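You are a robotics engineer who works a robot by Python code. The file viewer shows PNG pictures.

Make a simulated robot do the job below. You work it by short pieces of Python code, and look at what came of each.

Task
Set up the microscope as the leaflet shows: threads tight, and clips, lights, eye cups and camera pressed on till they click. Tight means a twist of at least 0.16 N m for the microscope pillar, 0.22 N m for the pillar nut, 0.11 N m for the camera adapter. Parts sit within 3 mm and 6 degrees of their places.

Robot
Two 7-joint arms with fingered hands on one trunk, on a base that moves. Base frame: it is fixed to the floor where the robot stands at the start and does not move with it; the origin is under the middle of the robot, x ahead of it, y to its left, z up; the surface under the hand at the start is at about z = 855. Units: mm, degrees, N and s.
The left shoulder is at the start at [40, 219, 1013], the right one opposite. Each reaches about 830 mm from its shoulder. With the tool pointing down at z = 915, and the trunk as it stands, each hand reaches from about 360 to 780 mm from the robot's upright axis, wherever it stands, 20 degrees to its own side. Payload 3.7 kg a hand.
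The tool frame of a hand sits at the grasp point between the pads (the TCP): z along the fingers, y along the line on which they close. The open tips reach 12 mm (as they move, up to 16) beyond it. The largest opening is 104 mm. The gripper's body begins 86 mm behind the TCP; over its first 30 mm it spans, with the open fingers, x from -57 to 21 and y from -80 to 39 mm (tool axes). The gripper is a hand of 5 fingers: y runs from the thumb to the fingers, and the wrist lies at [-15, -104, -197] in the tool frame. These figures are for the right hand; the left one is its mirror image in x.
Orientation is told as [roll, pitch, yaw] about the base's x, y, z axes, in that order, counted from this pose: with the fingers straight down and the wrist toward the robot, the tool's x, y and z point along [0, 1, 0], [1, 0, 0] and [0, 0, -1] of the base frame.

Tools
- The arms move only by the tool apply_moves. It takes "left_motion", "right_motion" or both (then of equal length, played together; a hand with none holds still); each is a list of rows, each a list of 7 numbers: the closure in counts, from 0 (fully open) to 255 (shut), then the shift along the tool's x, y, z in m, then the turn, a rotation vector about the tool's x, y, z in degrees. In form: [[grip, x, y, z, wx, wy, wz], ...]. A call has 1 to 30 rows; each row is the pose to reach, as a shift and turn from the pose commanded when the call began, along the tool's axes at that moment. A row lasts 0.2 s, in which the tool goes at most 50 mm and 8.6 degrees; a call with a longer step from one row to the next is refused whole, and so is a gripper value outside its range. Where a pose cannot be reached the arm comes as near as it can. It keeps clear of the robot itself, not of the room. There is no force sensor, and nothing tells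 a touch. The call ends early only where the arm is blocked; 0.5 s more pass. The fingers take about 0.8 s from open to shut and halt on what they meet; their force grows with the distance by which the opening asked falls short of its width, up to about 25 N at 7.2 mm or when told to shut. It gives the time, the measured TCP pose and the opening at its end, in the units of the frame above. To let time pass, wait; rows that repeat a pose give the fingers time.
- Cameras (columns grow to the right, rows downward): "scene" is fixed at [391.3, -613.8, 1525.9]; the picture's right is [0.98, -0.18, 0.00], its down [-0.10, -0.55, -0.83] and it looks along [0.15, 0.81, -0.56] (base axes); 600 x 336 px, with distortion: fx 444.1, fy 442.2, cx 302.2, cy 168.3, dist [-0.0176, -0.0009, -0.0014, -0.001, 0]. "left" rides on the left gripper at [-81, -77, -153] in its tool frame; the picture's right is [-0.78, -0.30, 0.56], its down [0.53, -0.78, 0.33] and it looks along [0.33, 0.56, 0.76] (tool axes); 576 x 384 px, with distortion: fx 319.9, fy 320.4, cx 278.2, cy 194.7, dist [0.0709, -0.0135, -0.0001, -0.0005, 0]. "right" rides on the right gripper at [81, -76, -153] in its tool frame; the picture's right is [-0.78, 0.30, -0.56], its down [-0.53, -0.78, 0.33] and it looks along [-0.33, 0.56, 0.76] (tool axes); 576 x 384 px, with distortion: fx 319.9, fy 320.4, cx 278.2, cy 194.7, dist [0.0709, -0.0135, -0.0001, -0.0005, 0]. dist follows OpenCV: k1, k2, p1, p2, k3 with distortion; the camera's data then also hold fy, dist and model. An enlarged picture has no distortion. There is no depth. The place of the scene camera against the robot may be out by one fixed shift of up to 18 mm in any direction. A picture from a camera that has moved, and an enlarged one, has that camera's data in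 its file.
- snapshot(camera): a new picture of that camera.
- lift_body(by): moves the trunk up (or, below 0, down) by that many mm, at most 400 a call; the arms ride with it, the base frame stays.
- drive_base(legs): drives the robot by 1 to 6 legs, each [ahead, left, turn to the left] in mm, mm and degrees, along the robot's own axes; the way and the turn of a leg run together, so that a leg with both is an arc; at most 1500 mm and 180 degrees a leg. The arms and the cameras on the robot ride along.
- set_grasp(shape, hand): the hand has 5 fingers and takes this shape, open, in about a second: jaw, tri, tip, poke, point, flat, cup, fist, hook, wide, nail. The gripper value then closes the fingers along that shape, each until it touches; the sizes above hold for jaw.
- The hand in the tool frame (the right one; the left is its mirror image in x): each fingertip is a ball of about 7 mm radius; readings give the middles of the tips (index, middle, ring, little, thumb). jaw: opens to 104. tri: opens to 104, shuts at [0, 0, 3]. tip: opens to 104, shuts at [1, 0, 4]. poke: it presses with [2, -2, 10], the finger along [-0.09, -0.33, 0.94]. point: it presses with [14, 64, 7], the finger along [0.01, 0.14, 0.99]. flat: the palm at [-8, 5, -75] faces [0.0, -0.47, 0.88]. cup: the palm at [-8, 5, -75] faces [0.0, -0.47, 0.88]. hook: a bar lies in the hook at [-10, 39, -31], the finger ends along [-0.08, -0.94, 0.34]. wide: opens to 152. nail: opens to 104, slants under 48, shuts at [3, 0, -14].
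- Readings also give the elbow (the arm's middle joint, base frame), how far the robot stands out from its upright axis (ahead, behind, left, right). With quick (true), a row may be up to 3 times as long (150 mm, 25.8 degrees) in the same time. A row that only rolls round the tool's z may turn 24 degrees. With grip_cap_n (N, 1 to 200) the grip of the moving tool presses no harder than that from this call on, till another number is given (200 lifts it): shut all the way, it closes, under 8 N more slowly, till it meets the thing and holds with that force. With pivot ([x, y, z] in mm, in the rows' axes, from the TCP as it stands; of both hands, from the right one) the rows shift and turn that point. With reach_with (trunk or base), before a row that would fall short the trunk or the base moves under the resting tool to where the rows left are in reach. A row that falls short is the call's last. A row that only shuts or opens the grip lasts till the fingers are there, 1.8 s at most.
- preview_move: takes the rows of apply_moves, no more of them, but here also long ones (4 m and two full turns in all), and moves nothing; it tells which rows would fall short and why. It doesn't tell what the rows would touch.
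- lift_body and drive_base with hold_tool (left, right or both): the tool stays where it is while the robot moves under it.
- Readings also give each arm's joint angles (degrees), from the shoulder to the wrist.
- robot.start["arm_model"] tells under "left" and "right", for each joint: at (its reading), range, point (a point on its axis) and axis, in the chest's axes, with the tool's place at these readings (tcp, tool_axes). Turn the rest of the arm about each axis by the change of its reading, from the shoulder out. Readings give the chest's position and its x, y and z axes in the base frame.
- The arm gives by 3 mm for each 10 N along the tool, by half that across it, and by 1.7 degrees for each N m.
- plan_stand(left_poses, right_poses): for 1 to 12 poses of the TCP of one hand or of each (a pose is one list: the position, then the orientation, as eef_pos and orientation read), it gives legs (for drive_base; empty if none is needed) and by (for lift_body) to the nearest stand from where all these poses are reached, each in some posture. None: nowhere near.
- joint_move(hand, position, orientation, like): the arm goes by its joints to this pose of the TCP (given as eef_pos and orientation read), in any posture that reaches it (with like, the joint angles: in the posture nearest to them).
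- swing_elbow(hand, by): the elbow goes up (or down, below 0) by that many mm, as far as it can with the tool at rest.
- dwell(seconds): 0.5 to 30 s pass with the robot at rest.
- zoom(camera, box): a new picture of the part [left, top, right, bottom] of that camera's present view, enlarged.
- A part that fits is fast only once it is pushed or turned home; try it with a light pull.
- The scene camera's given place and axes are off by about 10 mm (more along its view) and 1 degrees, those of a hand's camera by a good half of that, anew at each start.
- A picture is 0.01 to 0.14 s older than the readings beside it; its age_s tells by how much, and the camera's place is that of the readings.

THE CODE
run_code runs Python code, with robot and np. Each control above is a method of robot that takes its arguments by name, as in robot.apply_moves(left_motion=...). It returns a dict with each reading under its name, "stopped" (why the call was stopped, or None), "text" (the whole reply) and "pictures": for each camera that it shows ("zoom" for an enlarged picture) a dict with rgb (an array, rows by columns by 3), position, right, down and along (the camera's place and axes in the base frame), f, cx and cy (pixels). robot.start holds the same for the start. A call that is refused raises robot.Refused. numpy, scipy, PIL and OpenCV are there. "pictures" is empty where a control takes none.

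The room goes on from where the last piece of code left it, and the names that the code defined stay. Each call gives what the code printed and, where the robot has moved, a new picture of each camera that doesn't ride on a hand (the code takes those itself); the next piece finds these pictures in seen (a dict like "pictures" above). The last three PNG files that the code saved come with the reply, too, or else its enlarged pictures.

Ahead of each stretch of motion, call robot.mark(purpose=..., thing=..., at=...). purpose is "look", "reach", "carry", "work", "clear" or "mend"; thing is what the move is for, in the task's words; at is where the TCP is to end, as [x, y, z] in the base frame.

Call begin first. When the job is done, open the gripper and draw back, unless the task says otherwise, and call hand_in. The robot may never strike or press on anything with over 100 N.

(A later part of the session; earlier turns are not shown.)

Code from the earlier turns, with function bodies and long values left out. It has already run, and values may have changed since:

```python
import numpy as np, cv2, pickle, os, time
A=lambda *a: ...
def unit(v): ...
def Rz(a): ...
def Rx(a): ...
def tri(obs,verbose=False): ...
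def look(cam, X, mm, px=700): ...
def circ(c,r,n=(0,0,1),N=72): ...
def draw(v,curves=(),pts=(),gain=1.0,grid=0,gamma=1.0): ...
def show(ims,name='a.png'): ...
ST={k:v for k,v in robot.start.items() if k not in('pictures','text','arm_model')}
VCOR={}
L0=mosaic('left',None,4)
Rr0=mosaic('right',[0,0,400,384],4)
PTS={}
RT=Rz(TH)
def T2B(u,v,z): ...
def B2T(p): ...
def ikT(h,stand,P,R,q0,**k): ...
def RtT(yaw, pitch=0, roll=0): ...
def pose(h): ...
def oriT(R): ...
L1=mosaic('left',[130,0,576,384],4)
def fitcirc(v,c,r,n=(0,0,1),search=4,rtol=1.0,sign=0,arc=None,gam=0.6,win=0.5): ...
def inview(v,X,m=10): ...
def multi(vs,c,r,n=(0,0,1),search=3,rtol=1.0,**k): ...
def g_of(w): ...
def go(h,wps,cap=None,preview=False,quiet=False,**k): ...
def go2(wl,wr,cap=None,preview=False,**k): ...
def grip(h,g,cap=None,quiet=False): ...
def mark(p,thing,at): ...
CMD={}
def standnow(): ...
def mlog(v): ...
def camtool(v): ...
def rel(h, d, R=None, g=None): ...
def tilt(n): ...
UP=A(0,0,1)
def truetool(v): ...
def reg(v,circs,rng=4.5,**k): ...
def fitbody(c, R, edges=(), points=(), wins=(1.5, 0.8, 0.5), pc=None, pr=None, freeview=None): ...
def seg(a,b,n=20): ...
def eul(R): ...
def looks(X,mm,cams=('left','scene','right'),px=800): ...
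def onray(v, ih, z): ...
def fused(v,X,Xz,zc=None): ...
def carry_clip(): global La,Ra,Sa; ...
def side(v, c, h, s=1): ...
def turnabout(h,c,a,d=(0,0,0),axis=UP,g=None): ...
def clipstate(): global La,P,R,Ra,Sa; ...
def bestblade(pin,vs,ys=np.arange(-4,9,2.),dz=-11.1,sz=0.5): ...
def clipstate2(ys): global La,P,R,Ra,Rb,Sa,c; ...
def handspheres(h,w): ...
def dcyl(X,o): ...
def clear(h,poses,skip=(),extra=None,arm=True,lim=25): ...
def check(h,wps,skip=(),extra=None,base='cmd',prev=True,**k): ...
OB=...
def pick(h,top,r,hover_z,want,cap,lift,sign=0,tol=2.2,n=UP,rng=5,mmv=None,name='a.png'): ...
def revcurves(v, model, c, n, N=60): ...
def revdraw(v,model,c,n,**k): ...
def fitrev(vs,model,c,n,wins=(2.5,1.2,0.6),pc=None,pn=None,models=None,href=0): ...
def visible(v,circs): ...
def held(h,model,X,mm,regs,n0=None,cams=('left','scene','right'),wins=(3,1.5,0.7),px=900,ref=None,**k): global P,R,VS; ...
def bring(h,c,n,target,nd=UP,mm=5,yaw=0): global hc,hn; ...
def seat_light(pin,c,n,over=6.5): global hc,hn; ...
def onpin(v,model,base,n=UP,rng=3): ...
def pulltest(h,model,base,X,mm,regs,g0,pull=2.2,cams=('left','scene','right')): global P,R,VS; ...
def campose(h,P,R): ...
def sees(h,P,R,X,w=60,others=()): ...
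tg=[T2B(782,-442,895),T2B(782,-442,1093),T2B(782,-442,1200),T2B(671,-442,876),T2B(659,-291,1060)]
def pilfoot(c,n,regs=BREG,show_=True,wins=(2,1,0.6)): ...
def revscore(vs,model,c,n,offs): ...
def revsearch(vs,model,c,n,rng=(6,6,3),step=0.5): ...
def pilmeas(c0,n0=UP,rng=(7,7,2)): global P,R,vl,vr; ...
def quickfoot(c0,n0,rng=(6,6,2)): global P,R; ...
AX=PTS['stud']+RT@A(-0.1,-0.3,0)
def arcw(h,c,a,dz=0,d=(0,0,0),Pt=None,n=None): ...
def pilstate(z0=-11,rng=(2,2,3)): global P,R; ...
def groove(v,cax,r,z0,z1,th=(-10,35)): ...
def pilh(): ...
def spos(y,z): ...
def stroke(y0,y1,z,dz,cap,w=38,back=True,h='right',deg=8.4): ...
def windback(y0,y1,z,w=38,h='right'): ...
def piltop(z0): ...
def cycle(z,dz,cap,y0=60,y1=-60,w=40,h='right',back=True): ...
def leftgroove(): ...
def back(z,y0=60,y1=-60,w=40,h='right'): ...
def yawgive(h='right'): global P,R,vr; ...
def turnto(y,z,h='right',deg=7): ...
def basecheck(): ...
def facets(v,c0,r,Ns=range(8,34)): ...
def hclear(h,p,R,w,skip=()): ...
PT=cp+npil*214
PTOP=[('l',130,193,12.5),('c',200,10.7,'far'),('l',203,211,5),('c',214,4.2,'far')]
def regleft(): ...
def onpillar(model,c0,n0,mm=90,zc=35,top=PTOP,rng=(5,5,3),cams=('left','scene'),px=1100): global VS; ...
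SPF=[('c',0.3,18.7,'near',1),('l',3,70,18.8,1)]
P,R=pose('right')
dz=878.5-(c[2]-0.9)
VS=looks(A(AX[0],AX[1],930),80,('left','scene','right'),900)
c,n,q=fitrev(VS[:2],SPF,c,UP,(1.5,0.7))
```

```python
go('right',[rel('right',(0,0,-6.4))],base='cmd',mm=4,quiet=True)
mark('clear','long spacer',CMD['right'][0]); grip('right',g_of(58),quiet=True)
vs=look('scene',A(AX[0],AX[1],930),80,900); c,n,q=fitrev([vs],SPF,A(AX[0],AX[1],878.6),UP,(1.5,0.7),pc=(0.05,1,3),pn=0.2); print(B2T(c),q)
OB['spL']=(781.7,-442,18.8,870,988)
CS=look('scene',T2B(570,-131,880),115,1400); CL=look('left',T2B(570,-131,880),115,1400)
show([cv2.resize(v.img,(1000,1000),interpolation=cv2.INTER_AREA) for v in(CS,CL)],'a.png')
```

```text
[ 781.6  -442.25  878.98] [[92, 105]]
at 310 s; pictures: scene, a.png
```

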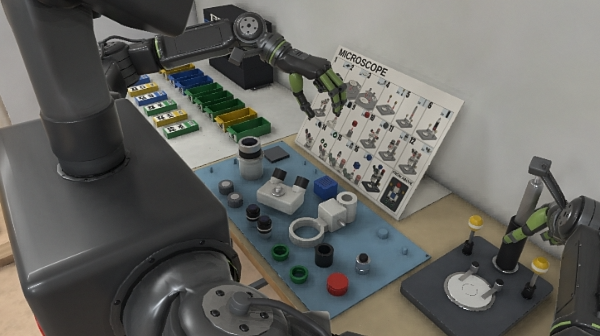

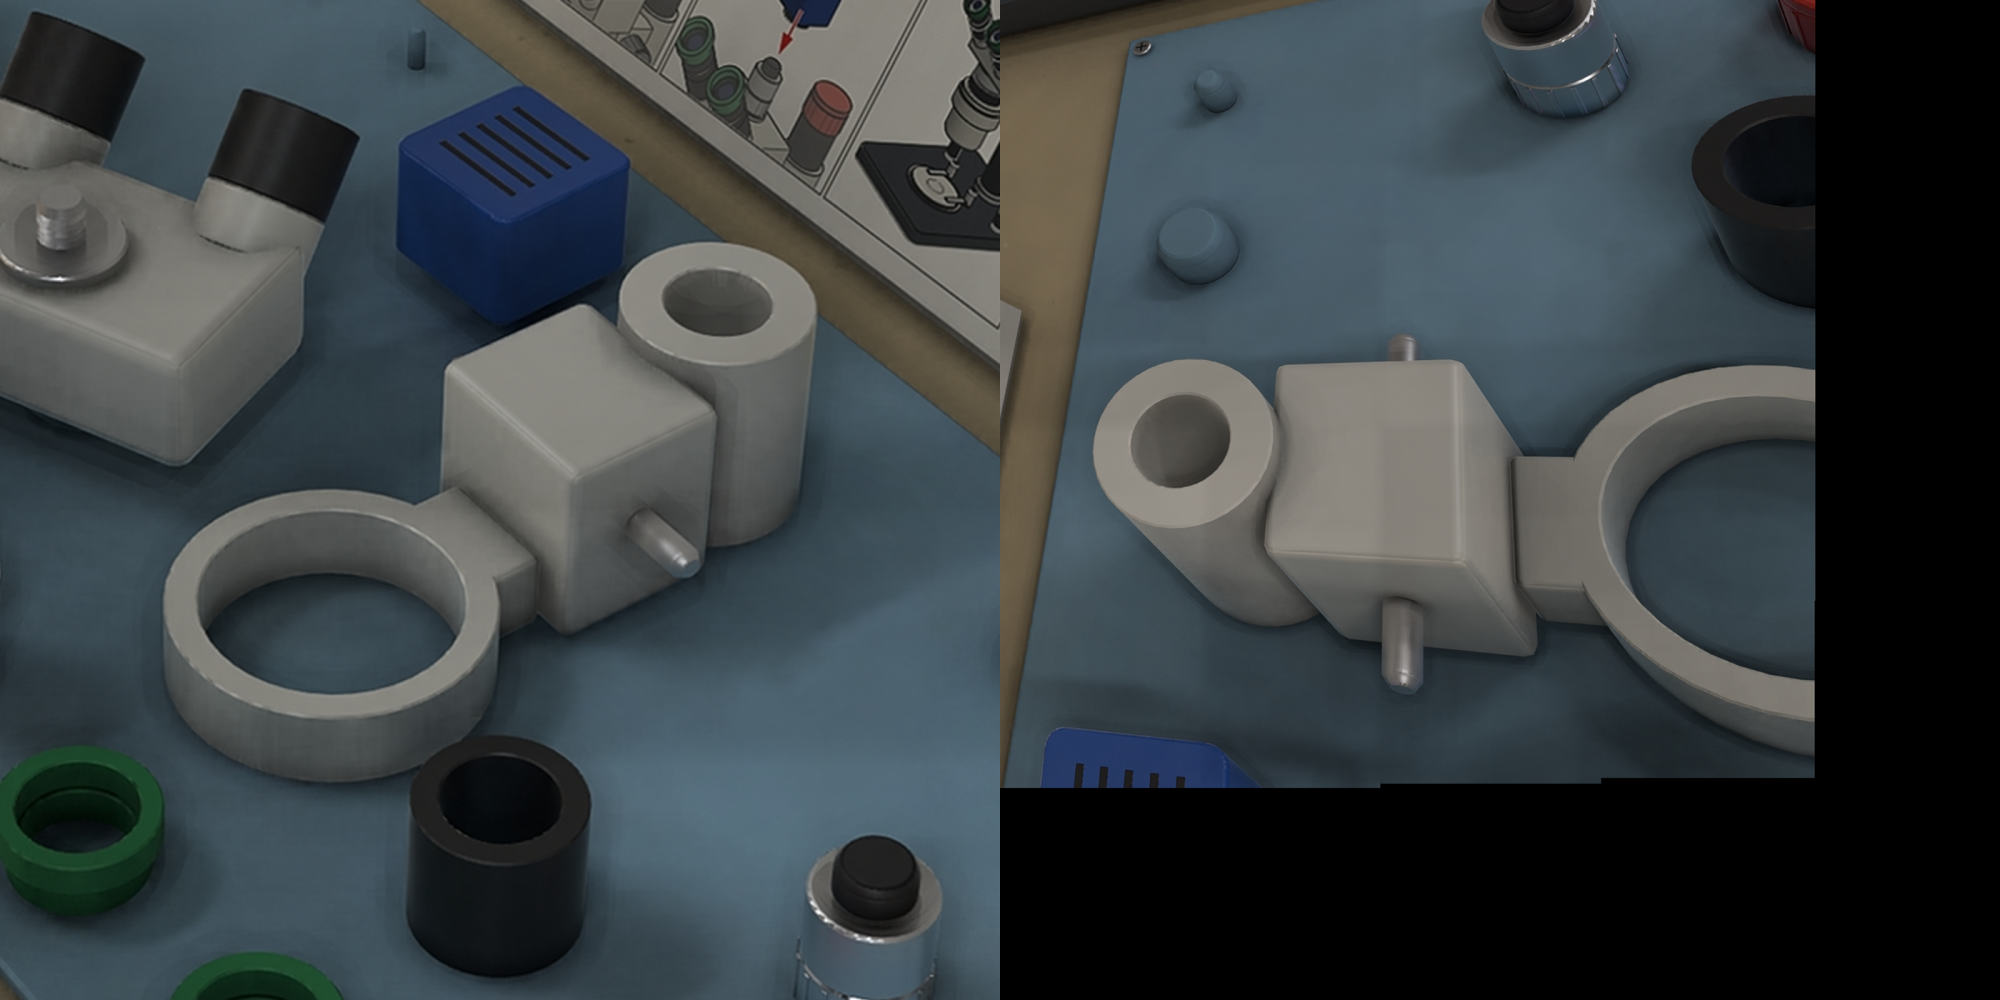

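```python
reg(CL,[(PTS['sleeve'],12.8,UP),(PTS['sleeve'],20.7,UP,{'arc':(-1,0.2)}),(PTS['adap'],7.7,UP)])
k=1.4
for nm,a,b in [('RL',(583,305),(268,548)),('RR',(717,412),(279,365)),('FR',(575,478),(460,361)),('FL',(444,365),(462,561)),('pinR',(688,567),(402,339))]:
    X=tri([(CS,A(a)*k),(CL,A(b)*k)]); print(nm,B2T(X),B2T(X-PTS['sleeve']))
X=CS.onz(A(332,603)*k,876); print(B2T(X))
for r in(31,38.5):
    cc,rr,fs=multi([CS,L1 if inview(L1,X) else L0],X,r,search=5,rtol=2.5); print(r,B2T(cc),rr,[f[3] for f in fs])
for nm in 'S0 S1 L0 L1 L2 Rr0 R1 R2'.split(): print(nm,B2T(globals()[nm].pose()[0]).round(0),inview(globals()[nm],X))
print(fitcirc(CS,PTS['sleeve'],21,search=1,rtol=2.5)[1:],fitcirc(CL,PTS['sleeve'],21,search=1,rtol=2.5)[1:])
```

```text
reg left [ 0.13 -0.45  0.56  0.03 -0.06  0.07] [78, 4, 34] []
RL [ 612.12 -107.21  902.67] [-20.57  23.69  -6.93]
RR [ 612.56 -155.24  902.6 ] [-20.13 -24.34  -6.99]
FR [ 571.71 -154.61  902.47] [-60.98 -23.72  -7.13]
FL [ 571.77 -106.55  902.88] [-60.91  24.34  -6.71]
pinR [ 590.64 -174.12  881.05] [-42.04 -43.23 -28.54]
[ 520.49 -133.66  876.  ]
31 [ 522.66 -130.47  873.31] 30.297014318435842 [0.9666666666666667, 0.9555555555555556]
38.5 [ 522.65 -130.46  873.28] 38.020813478348515 [0.711111111111111, 0.7777777777777777]
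S0 [  97. -704. 1525.] True
S1 [  97. -704. 1525.] False
L0 [ 387.  168. 1301.] True
L1 [ 399.  -88. 1299.] True
L2 [ 556.  103. 1062.] False
Rr0 [ 369.  -39. 1285.] True
R1 [ 471. -283. 1285.] False
R2 [ 431. -684. 1227.] False
(np.float64(23.07976315823481), 0.8444444444444444) (np.float64(22.990276516729253), 0.9444444444444445)
at 310 s; pictures: none, as the robot has not moved
```

```python
q0=A(ST['right_joint angles'])
for y,ro in[(-90,0),(-90,15),(90,-20),(90,-30)]:
    print('yaw',y,'roll',ro)
    for p in[(590,-131,899),(590,-131,990),(670,-300,1150),(739,-442,1150),(739,-442,1033)]:
        best=None
        for s in [q0,A(80,20,-60,60,80,-80,-60),A(80,0,-70,60,30,-100,110)]:
            q,e,pts=ikT('right',standnow(),T2B(*p),RtT(y,0,ro),s,pull=2)
            if best is None or e<best[1]-0.5: best=(q,e,pts)
        q,e,pts=best; print('   ',p,q.round(0),round(e,1),B2T(pts[3]).round(0))
```

```text
yaw -90 roll 0
    (590, -131, 899) [  73.  -21.  -85.   45.   60. -113.  162.] 69.2 [ 439. -368. 1121.]
    (590, -131, 990) [  92.  -21.  -93.   53.   82. -113.  161.] 48.2 [ 450. -368. 1210.]
    (670, -300, 1150) [ 118.  -20. -133.   32.  119. -113.  124.] 0.1 [ 425. -377. 1330.]
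    (739, -442, 1150) [ 109.   -4. -111.   26.   83. -113.  109.] 0.1 [ 461. -459. 1298.]
    (739, -442, 1033) [  93.    3.  -90.   40.   61. -113.  120.] 0.2 [ 479. -498. 1219.]
yaw -90 roll 15
    (590, -131, 899) [  72.  -21.  -89.   59.   51. -113.  169.] 41.0 [ 438. -368. 1116.]
    (590, -131, 990) [  90.  -21.  -93.   61.   72. -113.  170.] 38.9 [ 450. -368. 1203.]
    (670, -300, 1150) [ 116.   -7. -107.   58.   92. -113.  149.] 0.3 [ 443. -441. 1336.]
    (739, -442, 1150) [ 107.   10.  -96.   58.   69. -113.  132.] 0.2 [ 462. -537. 1296.]
    (739, -442, 1033) [  89.   13.  -86.   64.   53. -113.  138.] 0.2 [ 475. -553. 1202.]
yaw 90 roll -20
    (590, -131, 899) [ 63.   6. -78.  86.  55. -56. -19.] 0.1 [ 448. -514. 1065.]
    (590, -131, 990) [ 76.   7. -77.  90.  65. -61. -14.] 0.1 [ 471. -517. 1131.]
    (670, -300, 1150) [ 89.  24. -62.  82.  92. -76. -39.] 0.1 [ 458. -614. 1210.]
    (739, -442, 1150) [ 88.  30. -55.  62.  96. -85. -65.] 0.1 [ 444. -644. 1205.]
    (739, -442, 1033) [ 73.  33. -54.  69.  92. -76. -68.] 0.1 [ 429. -659. 1137.]
yaw 90 roll -30
    (590, -131, 899) [ 61.   7. -80.  93.  40. -55. -14.] 0.1 [ 441. -521. 1053.]
    (590, -131, 990) [ 75.   8. -80.  97.  51. -60.  -9.] 0.1 [ 469. -524. 1125.]
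    (670, -300, 1150) [ 88.  28. -64.  92.  84. -69. -37.] 0.1 [ 450. -634. 1204.]
    (739, -442, 1150) [ 84.  36. -54.  74.  92. -76. -64.] 0.1 [ 428. -672. 1188.]
    (739, -442, 1033) [ 69.  38. -54.  80.  88. -66. -68.] 0.1 [ 409. -683. 1123.]
at 310 s; pictures: none, as the robot has not moved
```

```python
XH=T2B(540,-15,900)
HS=look('scene',XH,85,1000)
HV=[HS,L0.around(XH,85,1000),L1.around(XH,85,1000),Rr0.around(XH,85,1000)]
show([draw(v,grid=100,gamma=0.7) for v in HV[:2]],'a.png'); show([draw(v,grid=100,gamma=0.7) for v in HV[2:]],'b.png')
```

```text
at 310 s; pictures: a.png, b.png
```

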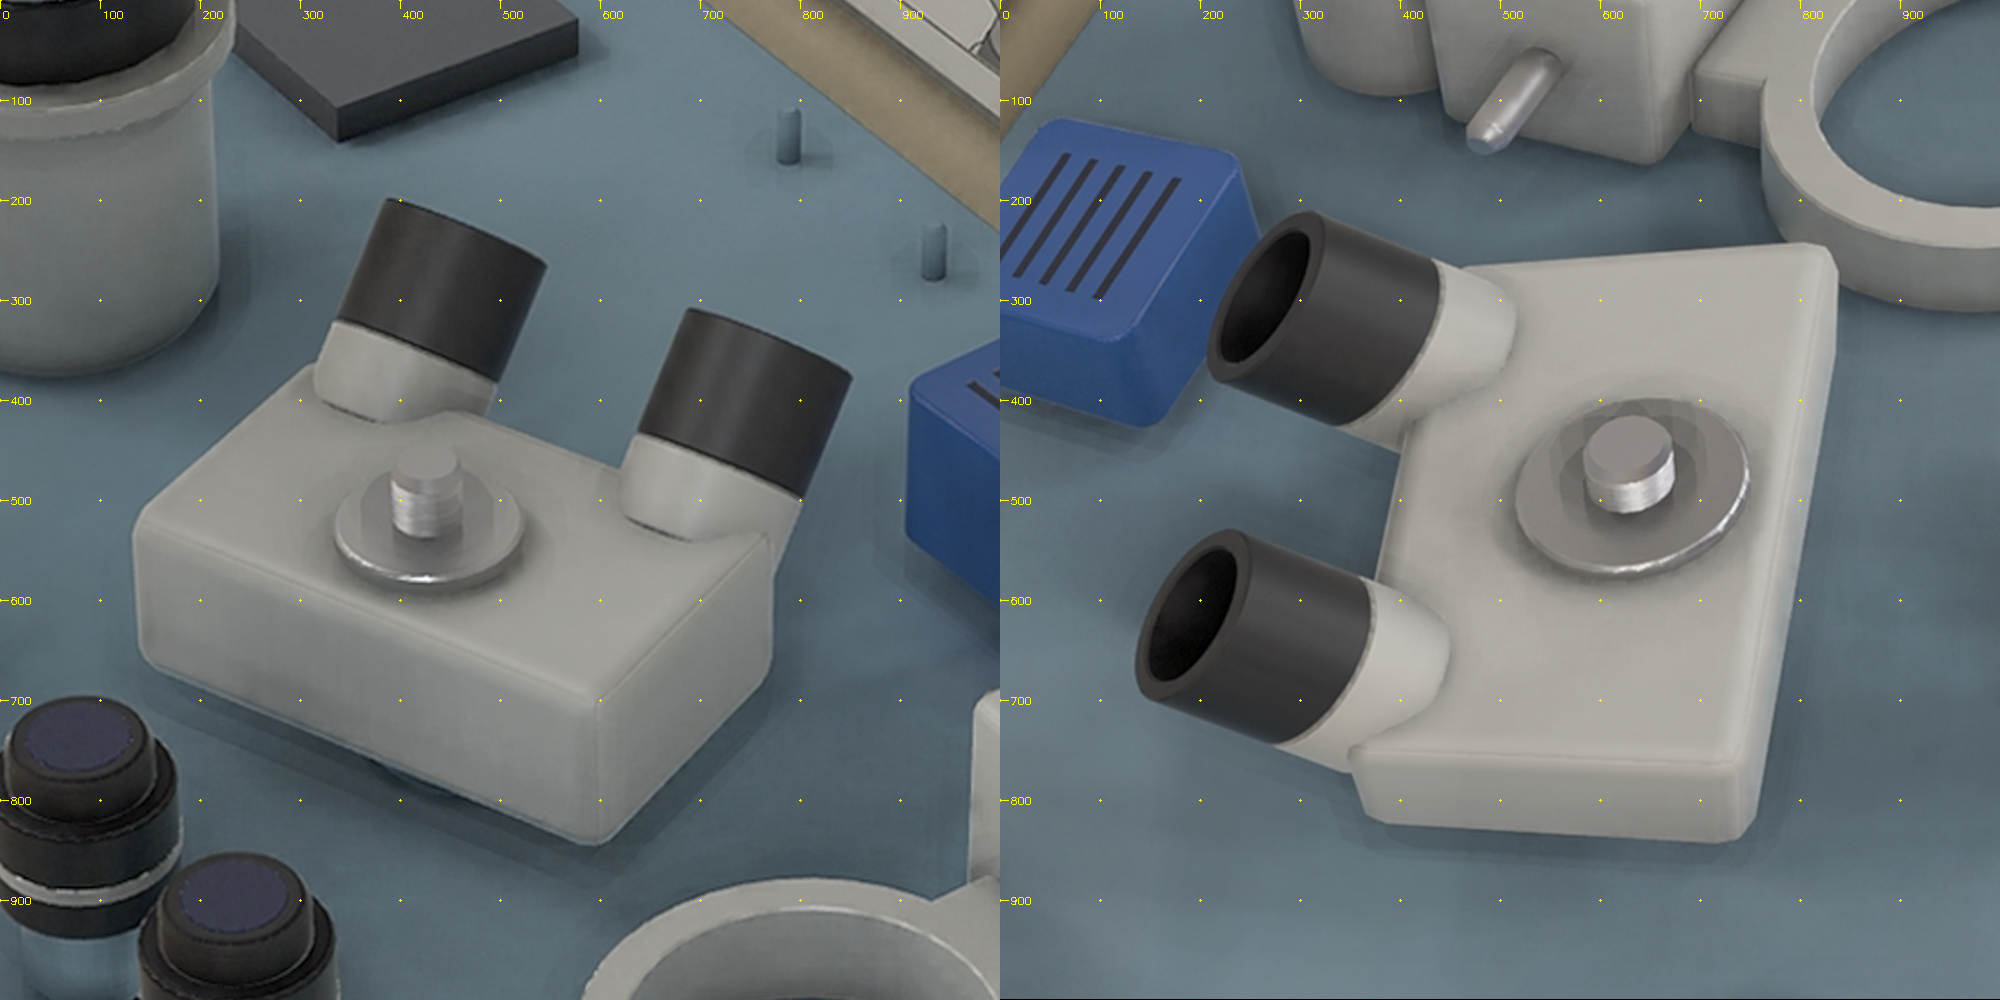

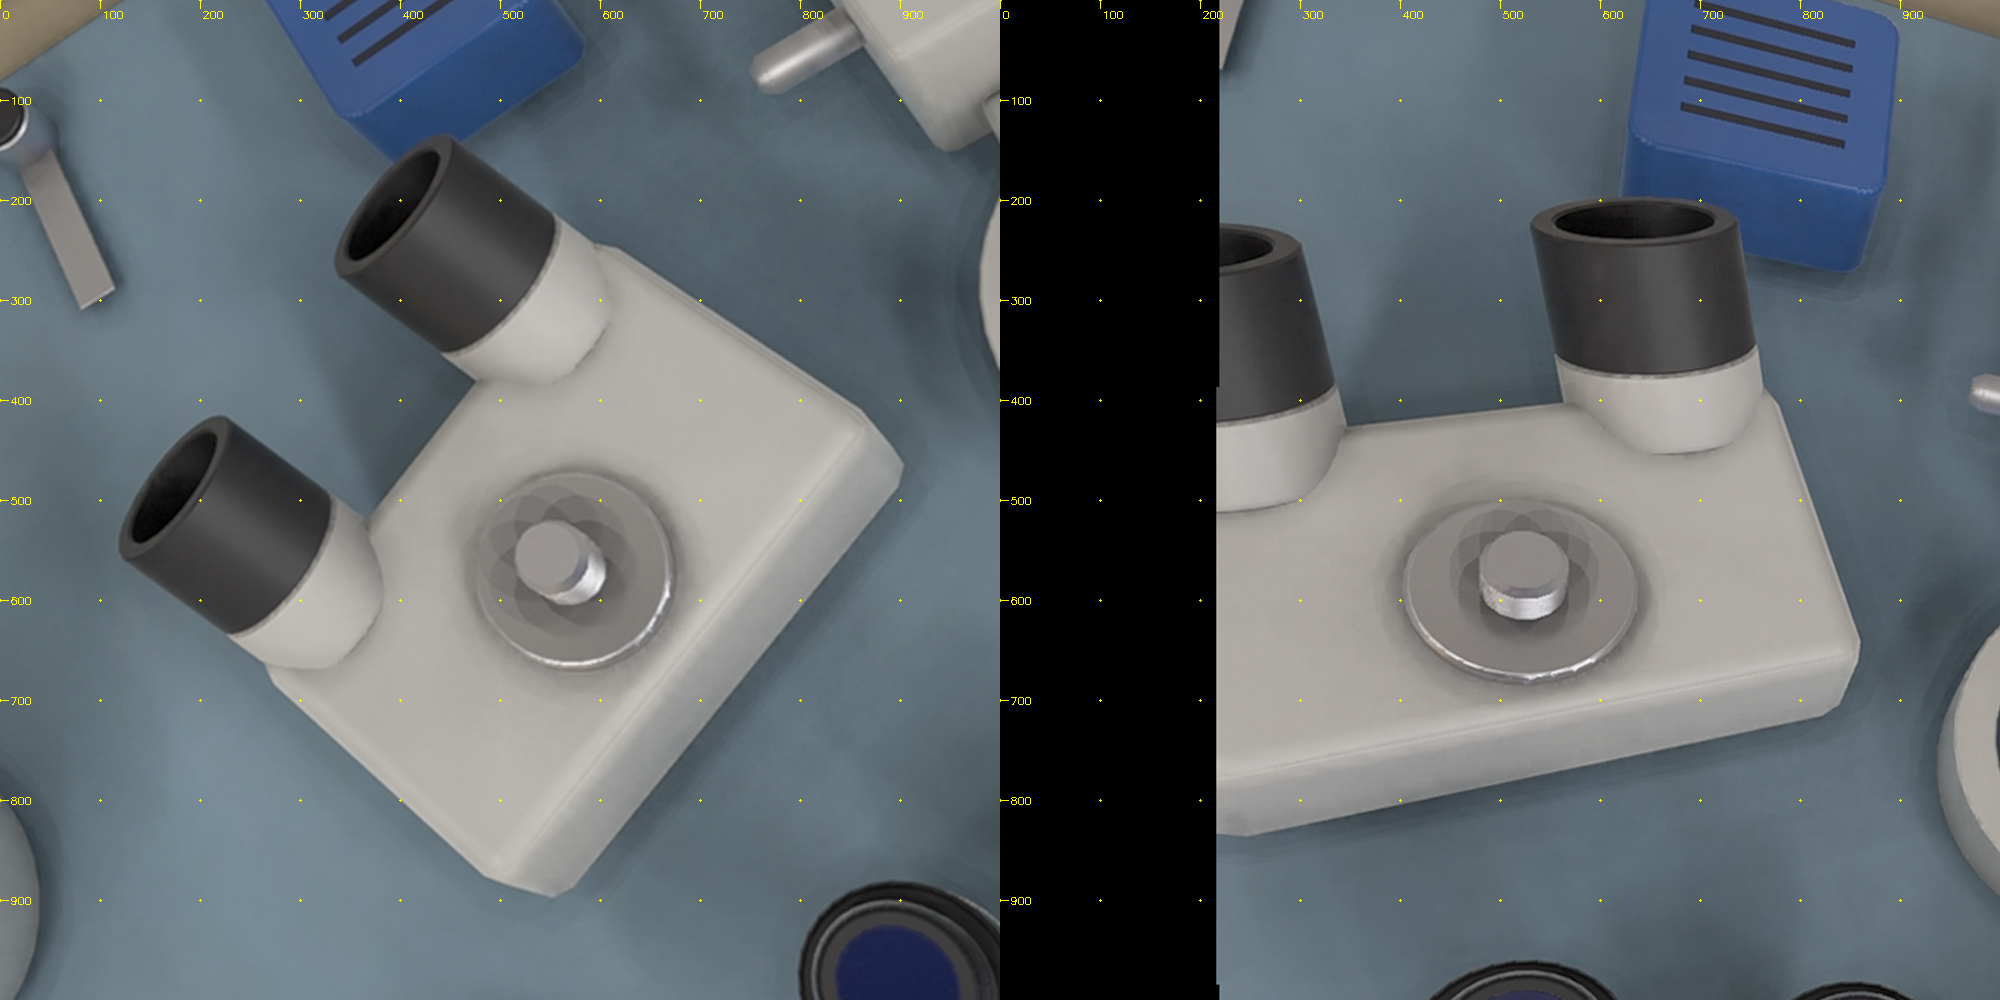

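```python
a,b,c_,d_=HV
for nm,ob in [('tubeR',[(a,(771,342)),(b,(266,297)),(c_,(396,205)),(d_,(633,220))]),('tubeL',[(a,(467,232)),(b,(194,614)),(c_,(176,487))]),
              ('nearR',[(a,(598,700)),(b,(822,252)),(c_,(862,420)),(d_,(850,650))]),('nearL',[(a,(140,524)),(b,(735,762)),(c_,(497,866))]),
              ('farL',[(a,(310,368)),(b,(352,748)),(c_,(272,675))]),('farR',[(a,(768,536)),(c_,(607,247)),(d_,(772,402))]),
              ('botNR',[(a,(598,843)),(c_,(901,472)),(d_,(838,710))]),('botNL',[(a,(147,655)),(b,(742,838)),(c_,(560,893))])]:
    X=tri(ob,True); PTS['h_'+nm]=X; print('    ',nm,B2T(X))
tR,tL=PTS['h_tubeR'],PTS['h_tubeL']; dv=unit(tL-tR); fw=np.cross(dv,UP); print('yaw of tubes dir',np.degrees(np.arctan2(B2T(fw)[1],B2T(fw)[0])),np.linalg.norm(tL-tR))
TUBE=[('c',0,15,'all'),('c',0,11.8,'all'),('l',-23,-1,15.2),('c',-25,15.2,'near')]
for k in('tubeR','tubeL'):
    n0=unit(fw*0.7+UP*0.7); cc,nn,q=fitrev([b,c_]+([d_] if k=='tubeR' else []),TUBE,PTS['h_'+k],n0,(3,1.5,0.7)); print(k,B2T(cc),B2T(nn),np.degrees(np.arccos(nn[2])),q); PTS['h_'+k]=cc; PTS['hn_'+k]=nn
show([revdraw(v,TUBE,PTS['h_tubeR'],PTS['hn_tubeR'],gamma=0.7) for v in(a,b)],'a.png')
```

```text
[544.37 222.71 920.35] [0.38, 0.29, 0.42, 0.57]
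     tubeR [587.56 -26.68 920.35]
[498.16 263.87 920.42] [0.24, 0.15, 0.12]
     tubeL [562.93  30.09 920.42]
[503.47 155.2  901.53] [0.44, 0.71, 0.81, 0.42]
     nearR [522.08 -70.75 901.53]
[435.62 216.01 901.05] [0.34, 0.65, 0.97]
     nearL [486.06  12.94 901.05]
[469.25 255.23 901.13] [0.24, 1.31, 1.08]
     farL [533.06  34.39 901.13]
[537.84 191.77 902.6 ] [0.89, 0.08, 0.96]
     farR [568.63 -52.01 902.6 ]
[502.89 153.92 872.71] [0.44, 0.75, 0.58]
     botNR [521.01 -71.67 872.71]
[434.72 215.46 872.6 ] [0.53, 0.5, 0.19]
     botNL [485.02  12.82 872.6 ]
yaw of tubes dir 23.454906929322885 61.87987888531705
tubeR [587.81 -26.4  920.55] [0.65 0.28 0.71] 44.93073136703308 [[115, 173], [146, 171], [134, 175]]
tubeL [563.39  30.61 920.32] [0.65 0.28 0.71] 44.91981946124877 [[123, 177], [134, 167]]
at 310 s; pictures: a.png
```

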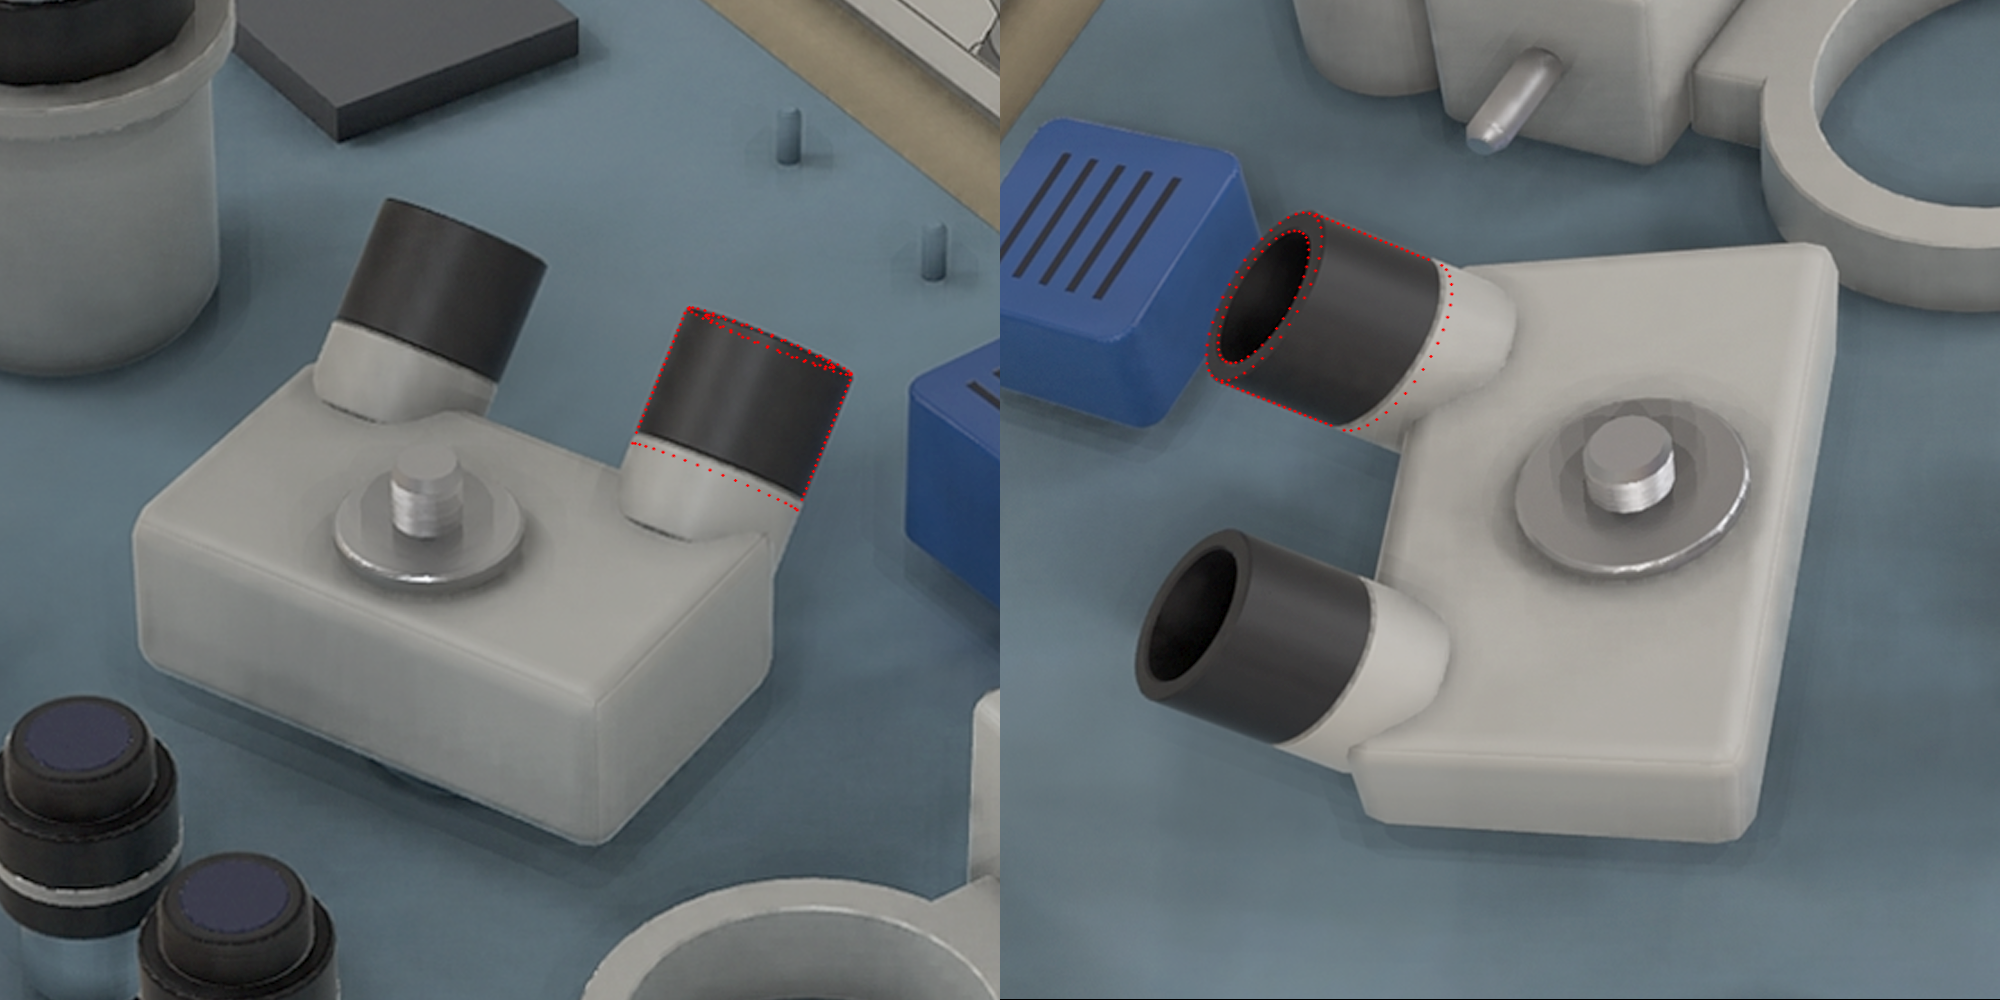

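```python
for k in('head1','head2','headT','block','sleeve','aring'): OB.pop(k)
hcen=np.mean([PTS['h_'+k] for k in('nearR','nearL','farL','farR')],0)
for i,s in enumerate((-20,0,20)): X=B2T(hcen+dv*s); OB['head%d'%i]=(X[0],X[1],28,854,903)
for k in('nearR','nearL','farL','farR'): X=B2T(PTS['h_'+k]*0.8+hcen*0.2); OB['head'+k]=(X[0],X[1],11,854,903)
for k in('tubeR','tubeL'): X=B2T(PTS['h_'+k]-PTS['hn_'+k]*5); OB['head'+k]=(X[0],X[1],17,890,932)
OB['headS']=(521.7,-21,7,854,918)
OB['carS']=(632.7,-130.9,23,854,910); OB['carB']=(592,-130.7,25,854,903); OB['carR']=(522.7,-130.5,38,854,874)
RC=RtT(89.8,0,-20)
GC=T2B(590.2,-130.7,896.0)    # where the middle of the finger tips is to be
Pg=GC-RC@A(0,0,3.3)
Pc,Rc=CMD['right']
wr=[(Pc+RT@A(0,-42,40),Rc),(T2B(700,-470,1050),RtT(20,0,22),g_of(62)),(T2B(610,-260,1020),RtT(70,0,-8),g_of(68)),(Pg+A(0,0,65),RC,g_of(68)),(Pg+A(0,0,32),RC)]
wl=[(T2B(600,35,1115),RtT(-68,25))]
check('right',wr,blend=35); check('left',wl)
hclear('right',B2T(Pg),RC,68)
print(sees('left',wl[0][0],wl[0][1],tg))
```

```text
clearance right 38 rows: [('pillar', (1.6, 6, 4)), ('spL', (8.9, 0, 4)), ('pillarS', (14.3, 8, 6)), ('carB', (19.3, 37, 4))]
  18 every row is in reach
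 clearance left 8 rows: []
  4 every row is in reach
 clearance right 1 rows: [('carB', (8.0, 0, 0)), ('headtubeR', (19.7, 0, 10)), ('carS', (22.2, 0, 8)), ('headfarR', (23.1, 0, 5)), ('head0', (26.6, 0, 5)), ('table', (30.3, 0, 4)), ('carR', (30.7, 0, 4)), ('headnearR', (37.0, 0, 6)), ('cam', (39.4, 0, 9))]
(array([ 474.,  129., 1221.]), [(336, 140, 725, 44), (280, 67, 661, 44), (242, 18, 649, 47), (388, 125, 695, 61), (331, 89, 486, 57)])
at 310 s; pictures: scene
```

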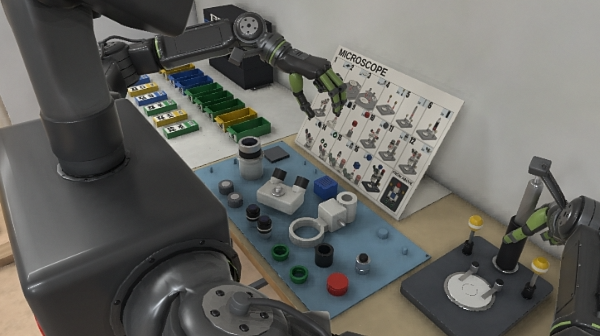

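```python
wr=[(Pc+RT@A(0,-55,45),Rc),(T2B(690,-505,1045),RtT(10,0,26),g_of(62)),(T2B(610,-270,1020),RtT(68,0,-6),g_of(68)),(Pg+A(0,0,65),RC,g_of(68)),(Pg+A(0,0,32),RC)]
check('right',wr,blend=30,prev=False)
```

```text
clearance right 41 rows: [('spL', (8.9, 0, 4)), ('pillar', (15.2, 0, 4)), ('carB', (19.3, 40, 4))]
at 310 s; pictures: none, as the robot has not moved
```

```python
mark('reach','focus carrier',Pg)
go2(wl,wr,base='cmd',blend=30)
def boxedges(u0,u1,v0,v1,z,m=4,n=24):
    return [seg((u0+m,v0,z),(u1-m,v0,z),n),seg((u0+m,v1,z),(u1-m,v1,z),n),seg((u0,v0+m,z),(u0,v1-m,z),n),seg((u1,v0+m,z),(u1,v1-m,z),n)]
CAR0=PTS['sleeve']-A(0,0,55); CARR=RT@Rz(-0.22)
CREG=[(PTS['sleeve'],12.8,UP),(PTS['sleeve'],23,UP,{'arc':(-1,0)}),(T2B(522.66,-130.47,873.3),30.3,UP),(T2B(522.66,-130.47,873.3),38,UP,{'arc':(-0.6,0.6)})]
v=look('right',T2B(585,-131,890),95,1200); mlog(v); reg(v,CREG)
P,R=truetool(v); print('tips middle from goal',B2T(P+R@A(0,0,3.3)-GC),oriT(R),'give',B2T(P-CMD['right'][0]),ST['right_fingertips'])
show(draw(v,[circ(x[0],x[1]) for x in CREG]+[CAR0+np.vstack(boxedges(-62,-20,-25,25,48.3))@CARR.T],gamma=0.8),'a.png')
```

```text
left T [ 601.32   34.38 1114.3 ] [  0.   -25.2  -68.05] w 48.4 q [ 76.  74. -63.  87. 138. -68. -61.] elb [ 260.  239. 1183.] t 315.0
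   off from aim (table axes) [ 1.32 -0.62 -0.7 ] [-0.19 -0.07 -0.05]
right T [ 585.89 -130.06  931.7 ] [-19.8   -0.1   89.95] w 67.2 q [ 72.   8. -82.  90.  60. -55. -13.] elb [ 461. -520. 1107.] t 315.0
   off from aim (table axes) [-3.18  0.64  0.6 ] [0.1  0.2  0.15]
 reg right [-2.15  0.08  0.29  0.02 -0.06 -0.03] [68, 19, 88, 27] []
tips middle from goal [-4.47 -0.06 31.57] [-19.82   0.07  89.9 ] give [-4.46 -0.05 -0.42] [[8.2, 40.4, 3.5], [-9.0, 41.0, 4.5], [-25.1, -7.1, -56.4], [-37.1, -8.5, -61.4], [0.5, -41.9, 2.7]]
at 315 s; pictures: scene, a.png
```

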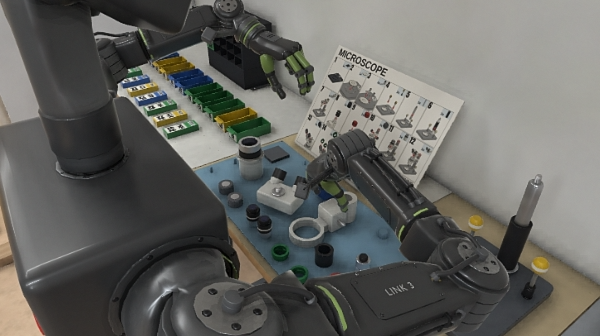

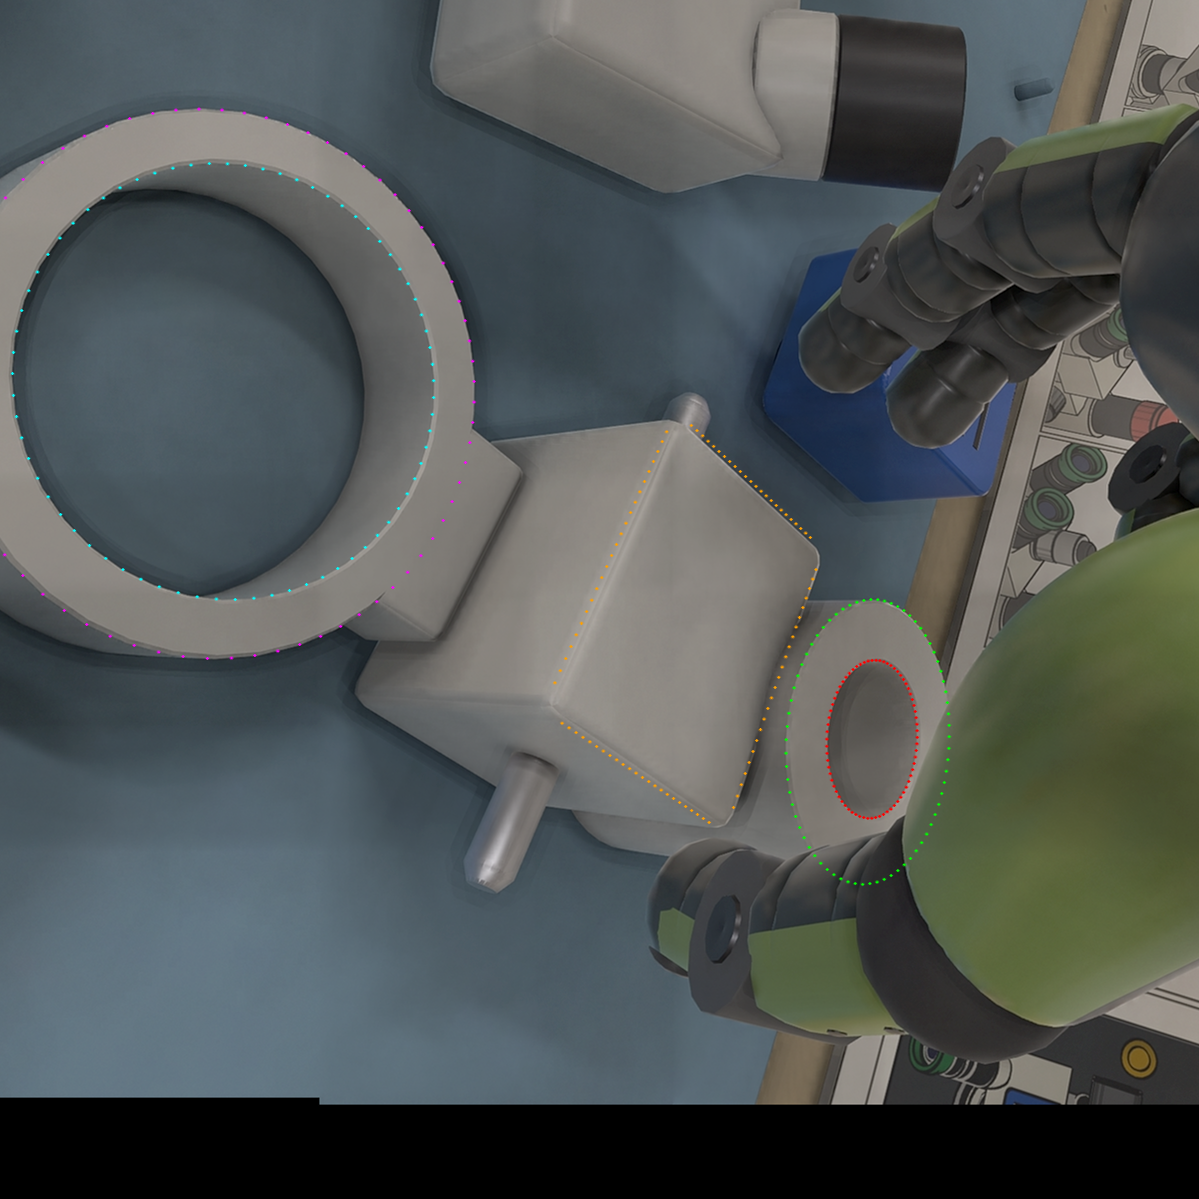

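```python
go('right',[rel('right',RT@A(3.0,0,-10)),rel('right',RT@A(3.0,0,-31.2))],base='cmd',mm=12,blend=5)
v=look('right',T2B(585,-131,890),95,1200); mlog(v); reg(v,CREG[:1]+CREG[2:])
P,R=truetool(v); print('tips middle from goal',B2T(P+R@A(0,0,3.3)-GC),oriT(R),'give',B2T(P-CMD['right'][0]),ST['right_fingertips'])
vs=look('scene',T2B(590,-140,895),55,900)
show([draw(v,[circ(x[0],x[1]) for x in CREG],gamma=0.8)[150:1050,200:1100],draw(vs,pts=[P+R@A(ST['right_fingertips'][4])],gamma=0.8)],'a.png')
```

```text
right T [ 590.59 -128.49  900.2 ] [-19.8   -0.1   89.95] w 67.2 q [ 69.   7. -84.  87.  58. -52. -15.] elb [ 460. -518. 1091.] t 316.0
   off from aim (table axes) [-1.49  2.21  0.3 ] [0.1  0.2  0.15]
 reg right [-1.46  0.04 -0.65  0.01 -0.07 -0.02] [17, 85, 26] []
tips middle from goal [-0.19  1.35 -0.46] [-19.72   0.09  89.99] give [-3.18  1.35 -1.25] [[8.2, 40.4, 3.5], [-9.0, 41.0, 4.5], [-25.1, -7.1, -56.4], [-37.1, -8.5, -61.4], [0.5, -41.9, 2.7]]
at 316 s; pictures: scene, a.png
```

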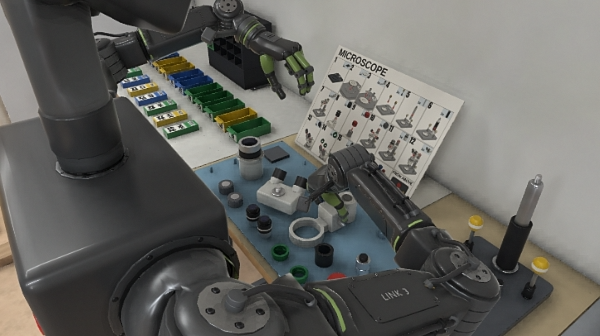

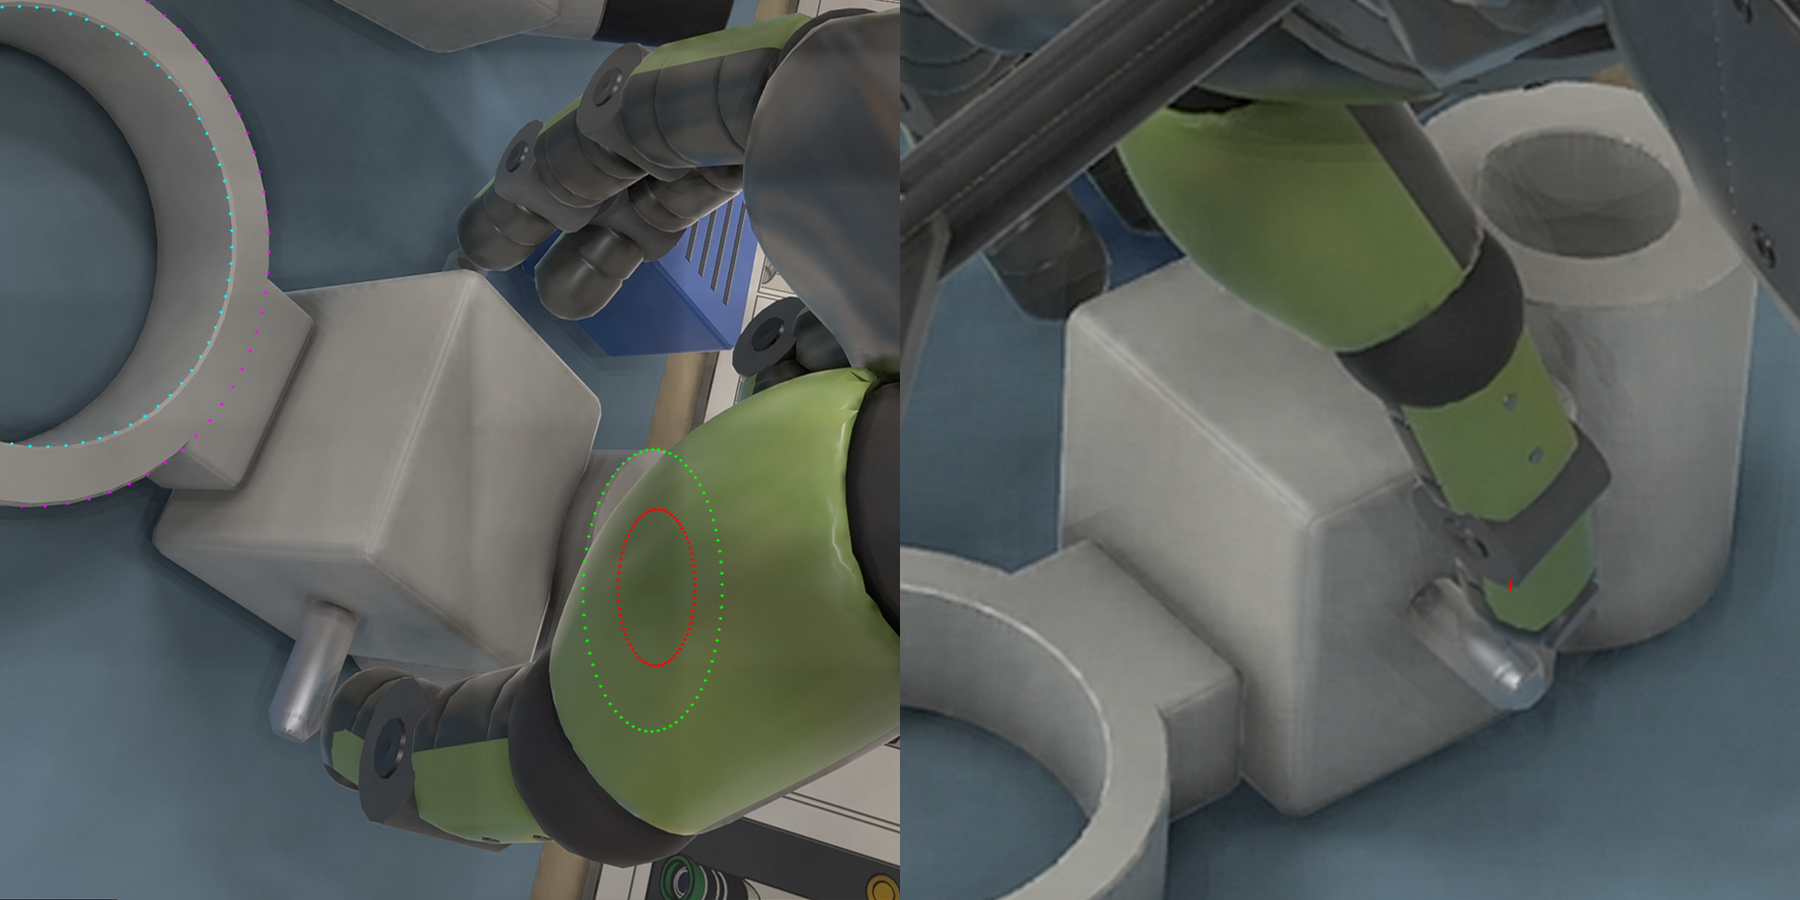

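```python
src='''
def carfit(vs,c,Rb,wins=(2.5,1.2,0.6),name='a.png',skip=(),**k):
    E=[]; 
    for v in vs:
        cam=Rb.T@(v.pose()[0]-c); L=[]
        def arcp(cx,r,z,lo,hi,N=50):
            t0=np.arctan2(cam[1],cam[0]-cx); t=t0+np.radians(np.linspace(lo,hi,N)); p=np.c_[cx+r*np.cos(t),r*np.sin(t),0*t+z]
            return p
        def keep(p,m): return p[m] if m.sum()>5 else None
        if cam[2]>75: L+=[arcp(0,12.8,55,0,355),arcp(0,23,55,100,260,30)]
        L+=[arcp(-110,30.4,18.7,0,355,70)]
        p=arcp(-110,38,18.7,100,260,40); L.append(keep(p,p[:,0]<-82))
        p=arcp(-110,38,0.3,-80,80,40); L.append(keep(p,p[:,0]<-82))
        p=arcp(0,23,0.3,-80,80,30); L.append(keep(p,p[:,0]>-12))
        t0=np.arctan2(cam[1],cam[0]); D=np.hypot(cam[0],cam[1])
        for s in(-1,1):
            t=t0+s*np.arccos(23/D)
            if 23*np.cos(t)>-10: L.append(seg((23*np.cos(t),23*np.sin(t),3),(23*np.cos(t),23*np.sin(t),52),25))
        E+=[(v,p) for p in L if p is not None]
    c,Rb,q,_=fitbody(c,Rb,E,wins=wins,**k)
    ims=[cv2.resize(draw(v,[c+np.vstack([p for w,p in E if w is v])@Rb.T],gamma=0.8),(1980//max(2,len(vs)),)*2,interpolation=cv2.INTER_AREA) for v in vs]; show(ims,name)
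    return c,Rb,[ '%d/%d'%(a,len(e[1])) for a,e in zip(q,E)]
'''
open('lib14.py','w').write(src); exec(src)
hC=(R.T@(CAR0-P),R.T@CARR)
grip('right',255,cap=24)
mark('carry','focus carrier',T2B(739,-442,1033))
go('right',[rel('right',(0,0,15)),rel('right',(0,0,40))],base='cmd',mm=9,blend=0)
v=look('right',T2B(570,-131,925),100,1200); mlog(v); VCOR.pop(v.key,None); P,R=camtool(v)
vs=look('scene',T2B(570,-131,925),100,1200)
c,Rb,q=carfit([v,vs],P+R@hC[0],R@hC[1],wins=(4,2,1,0.6)); print(B2T(c-CAR0),eul(Rb),q,ST['right_fingertips'])
```

```text
right T [ 590.41 -128.63  900.4 ] [-19.8   -0.1   89.95] w 40.9 q [ 69.   7. -84.  87.  58. -52. -15.] elb [ 460. -518. 1091.] t 317.7
   tips [[9.3, 28.2, 5.1], [-8.5, 28.0, 4.4], [-24.9, -7.6, -59.5], [-36.0, -7.6, -65.7], [-0.1, -31.1, 3.3]]
right T [ 590.26 -129.66  941.6 ] [-19.8   -0.1   89.95] w 39.2 q [ 72.   7. -81.  89.  61. -56. -14.] elb [ 464. -522. 1110.] t 319.4
   off from aim (table axes) [-1.81  1.04  1.7 ] [0.1  0.2  0.15]
[-0.85 -0.91 39.86] [ 0.26  0.47 -0.96] ['9/50', '8/30', '8/70', '4/21', '9/40', '0/8', '10/25', '20/50', '20/30', '52/70', '23/23', '4/40', '4/13', '19/25'] [[9.3, 28.2, 5.1], [-8.5, 28.0, 4.4], [-24.9, -4.0, -65.8], [-37.1, -6.4, -69.4], [-0.1, -31.1, 3.3]]
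at 319 s; pictures: scene, a.png
```

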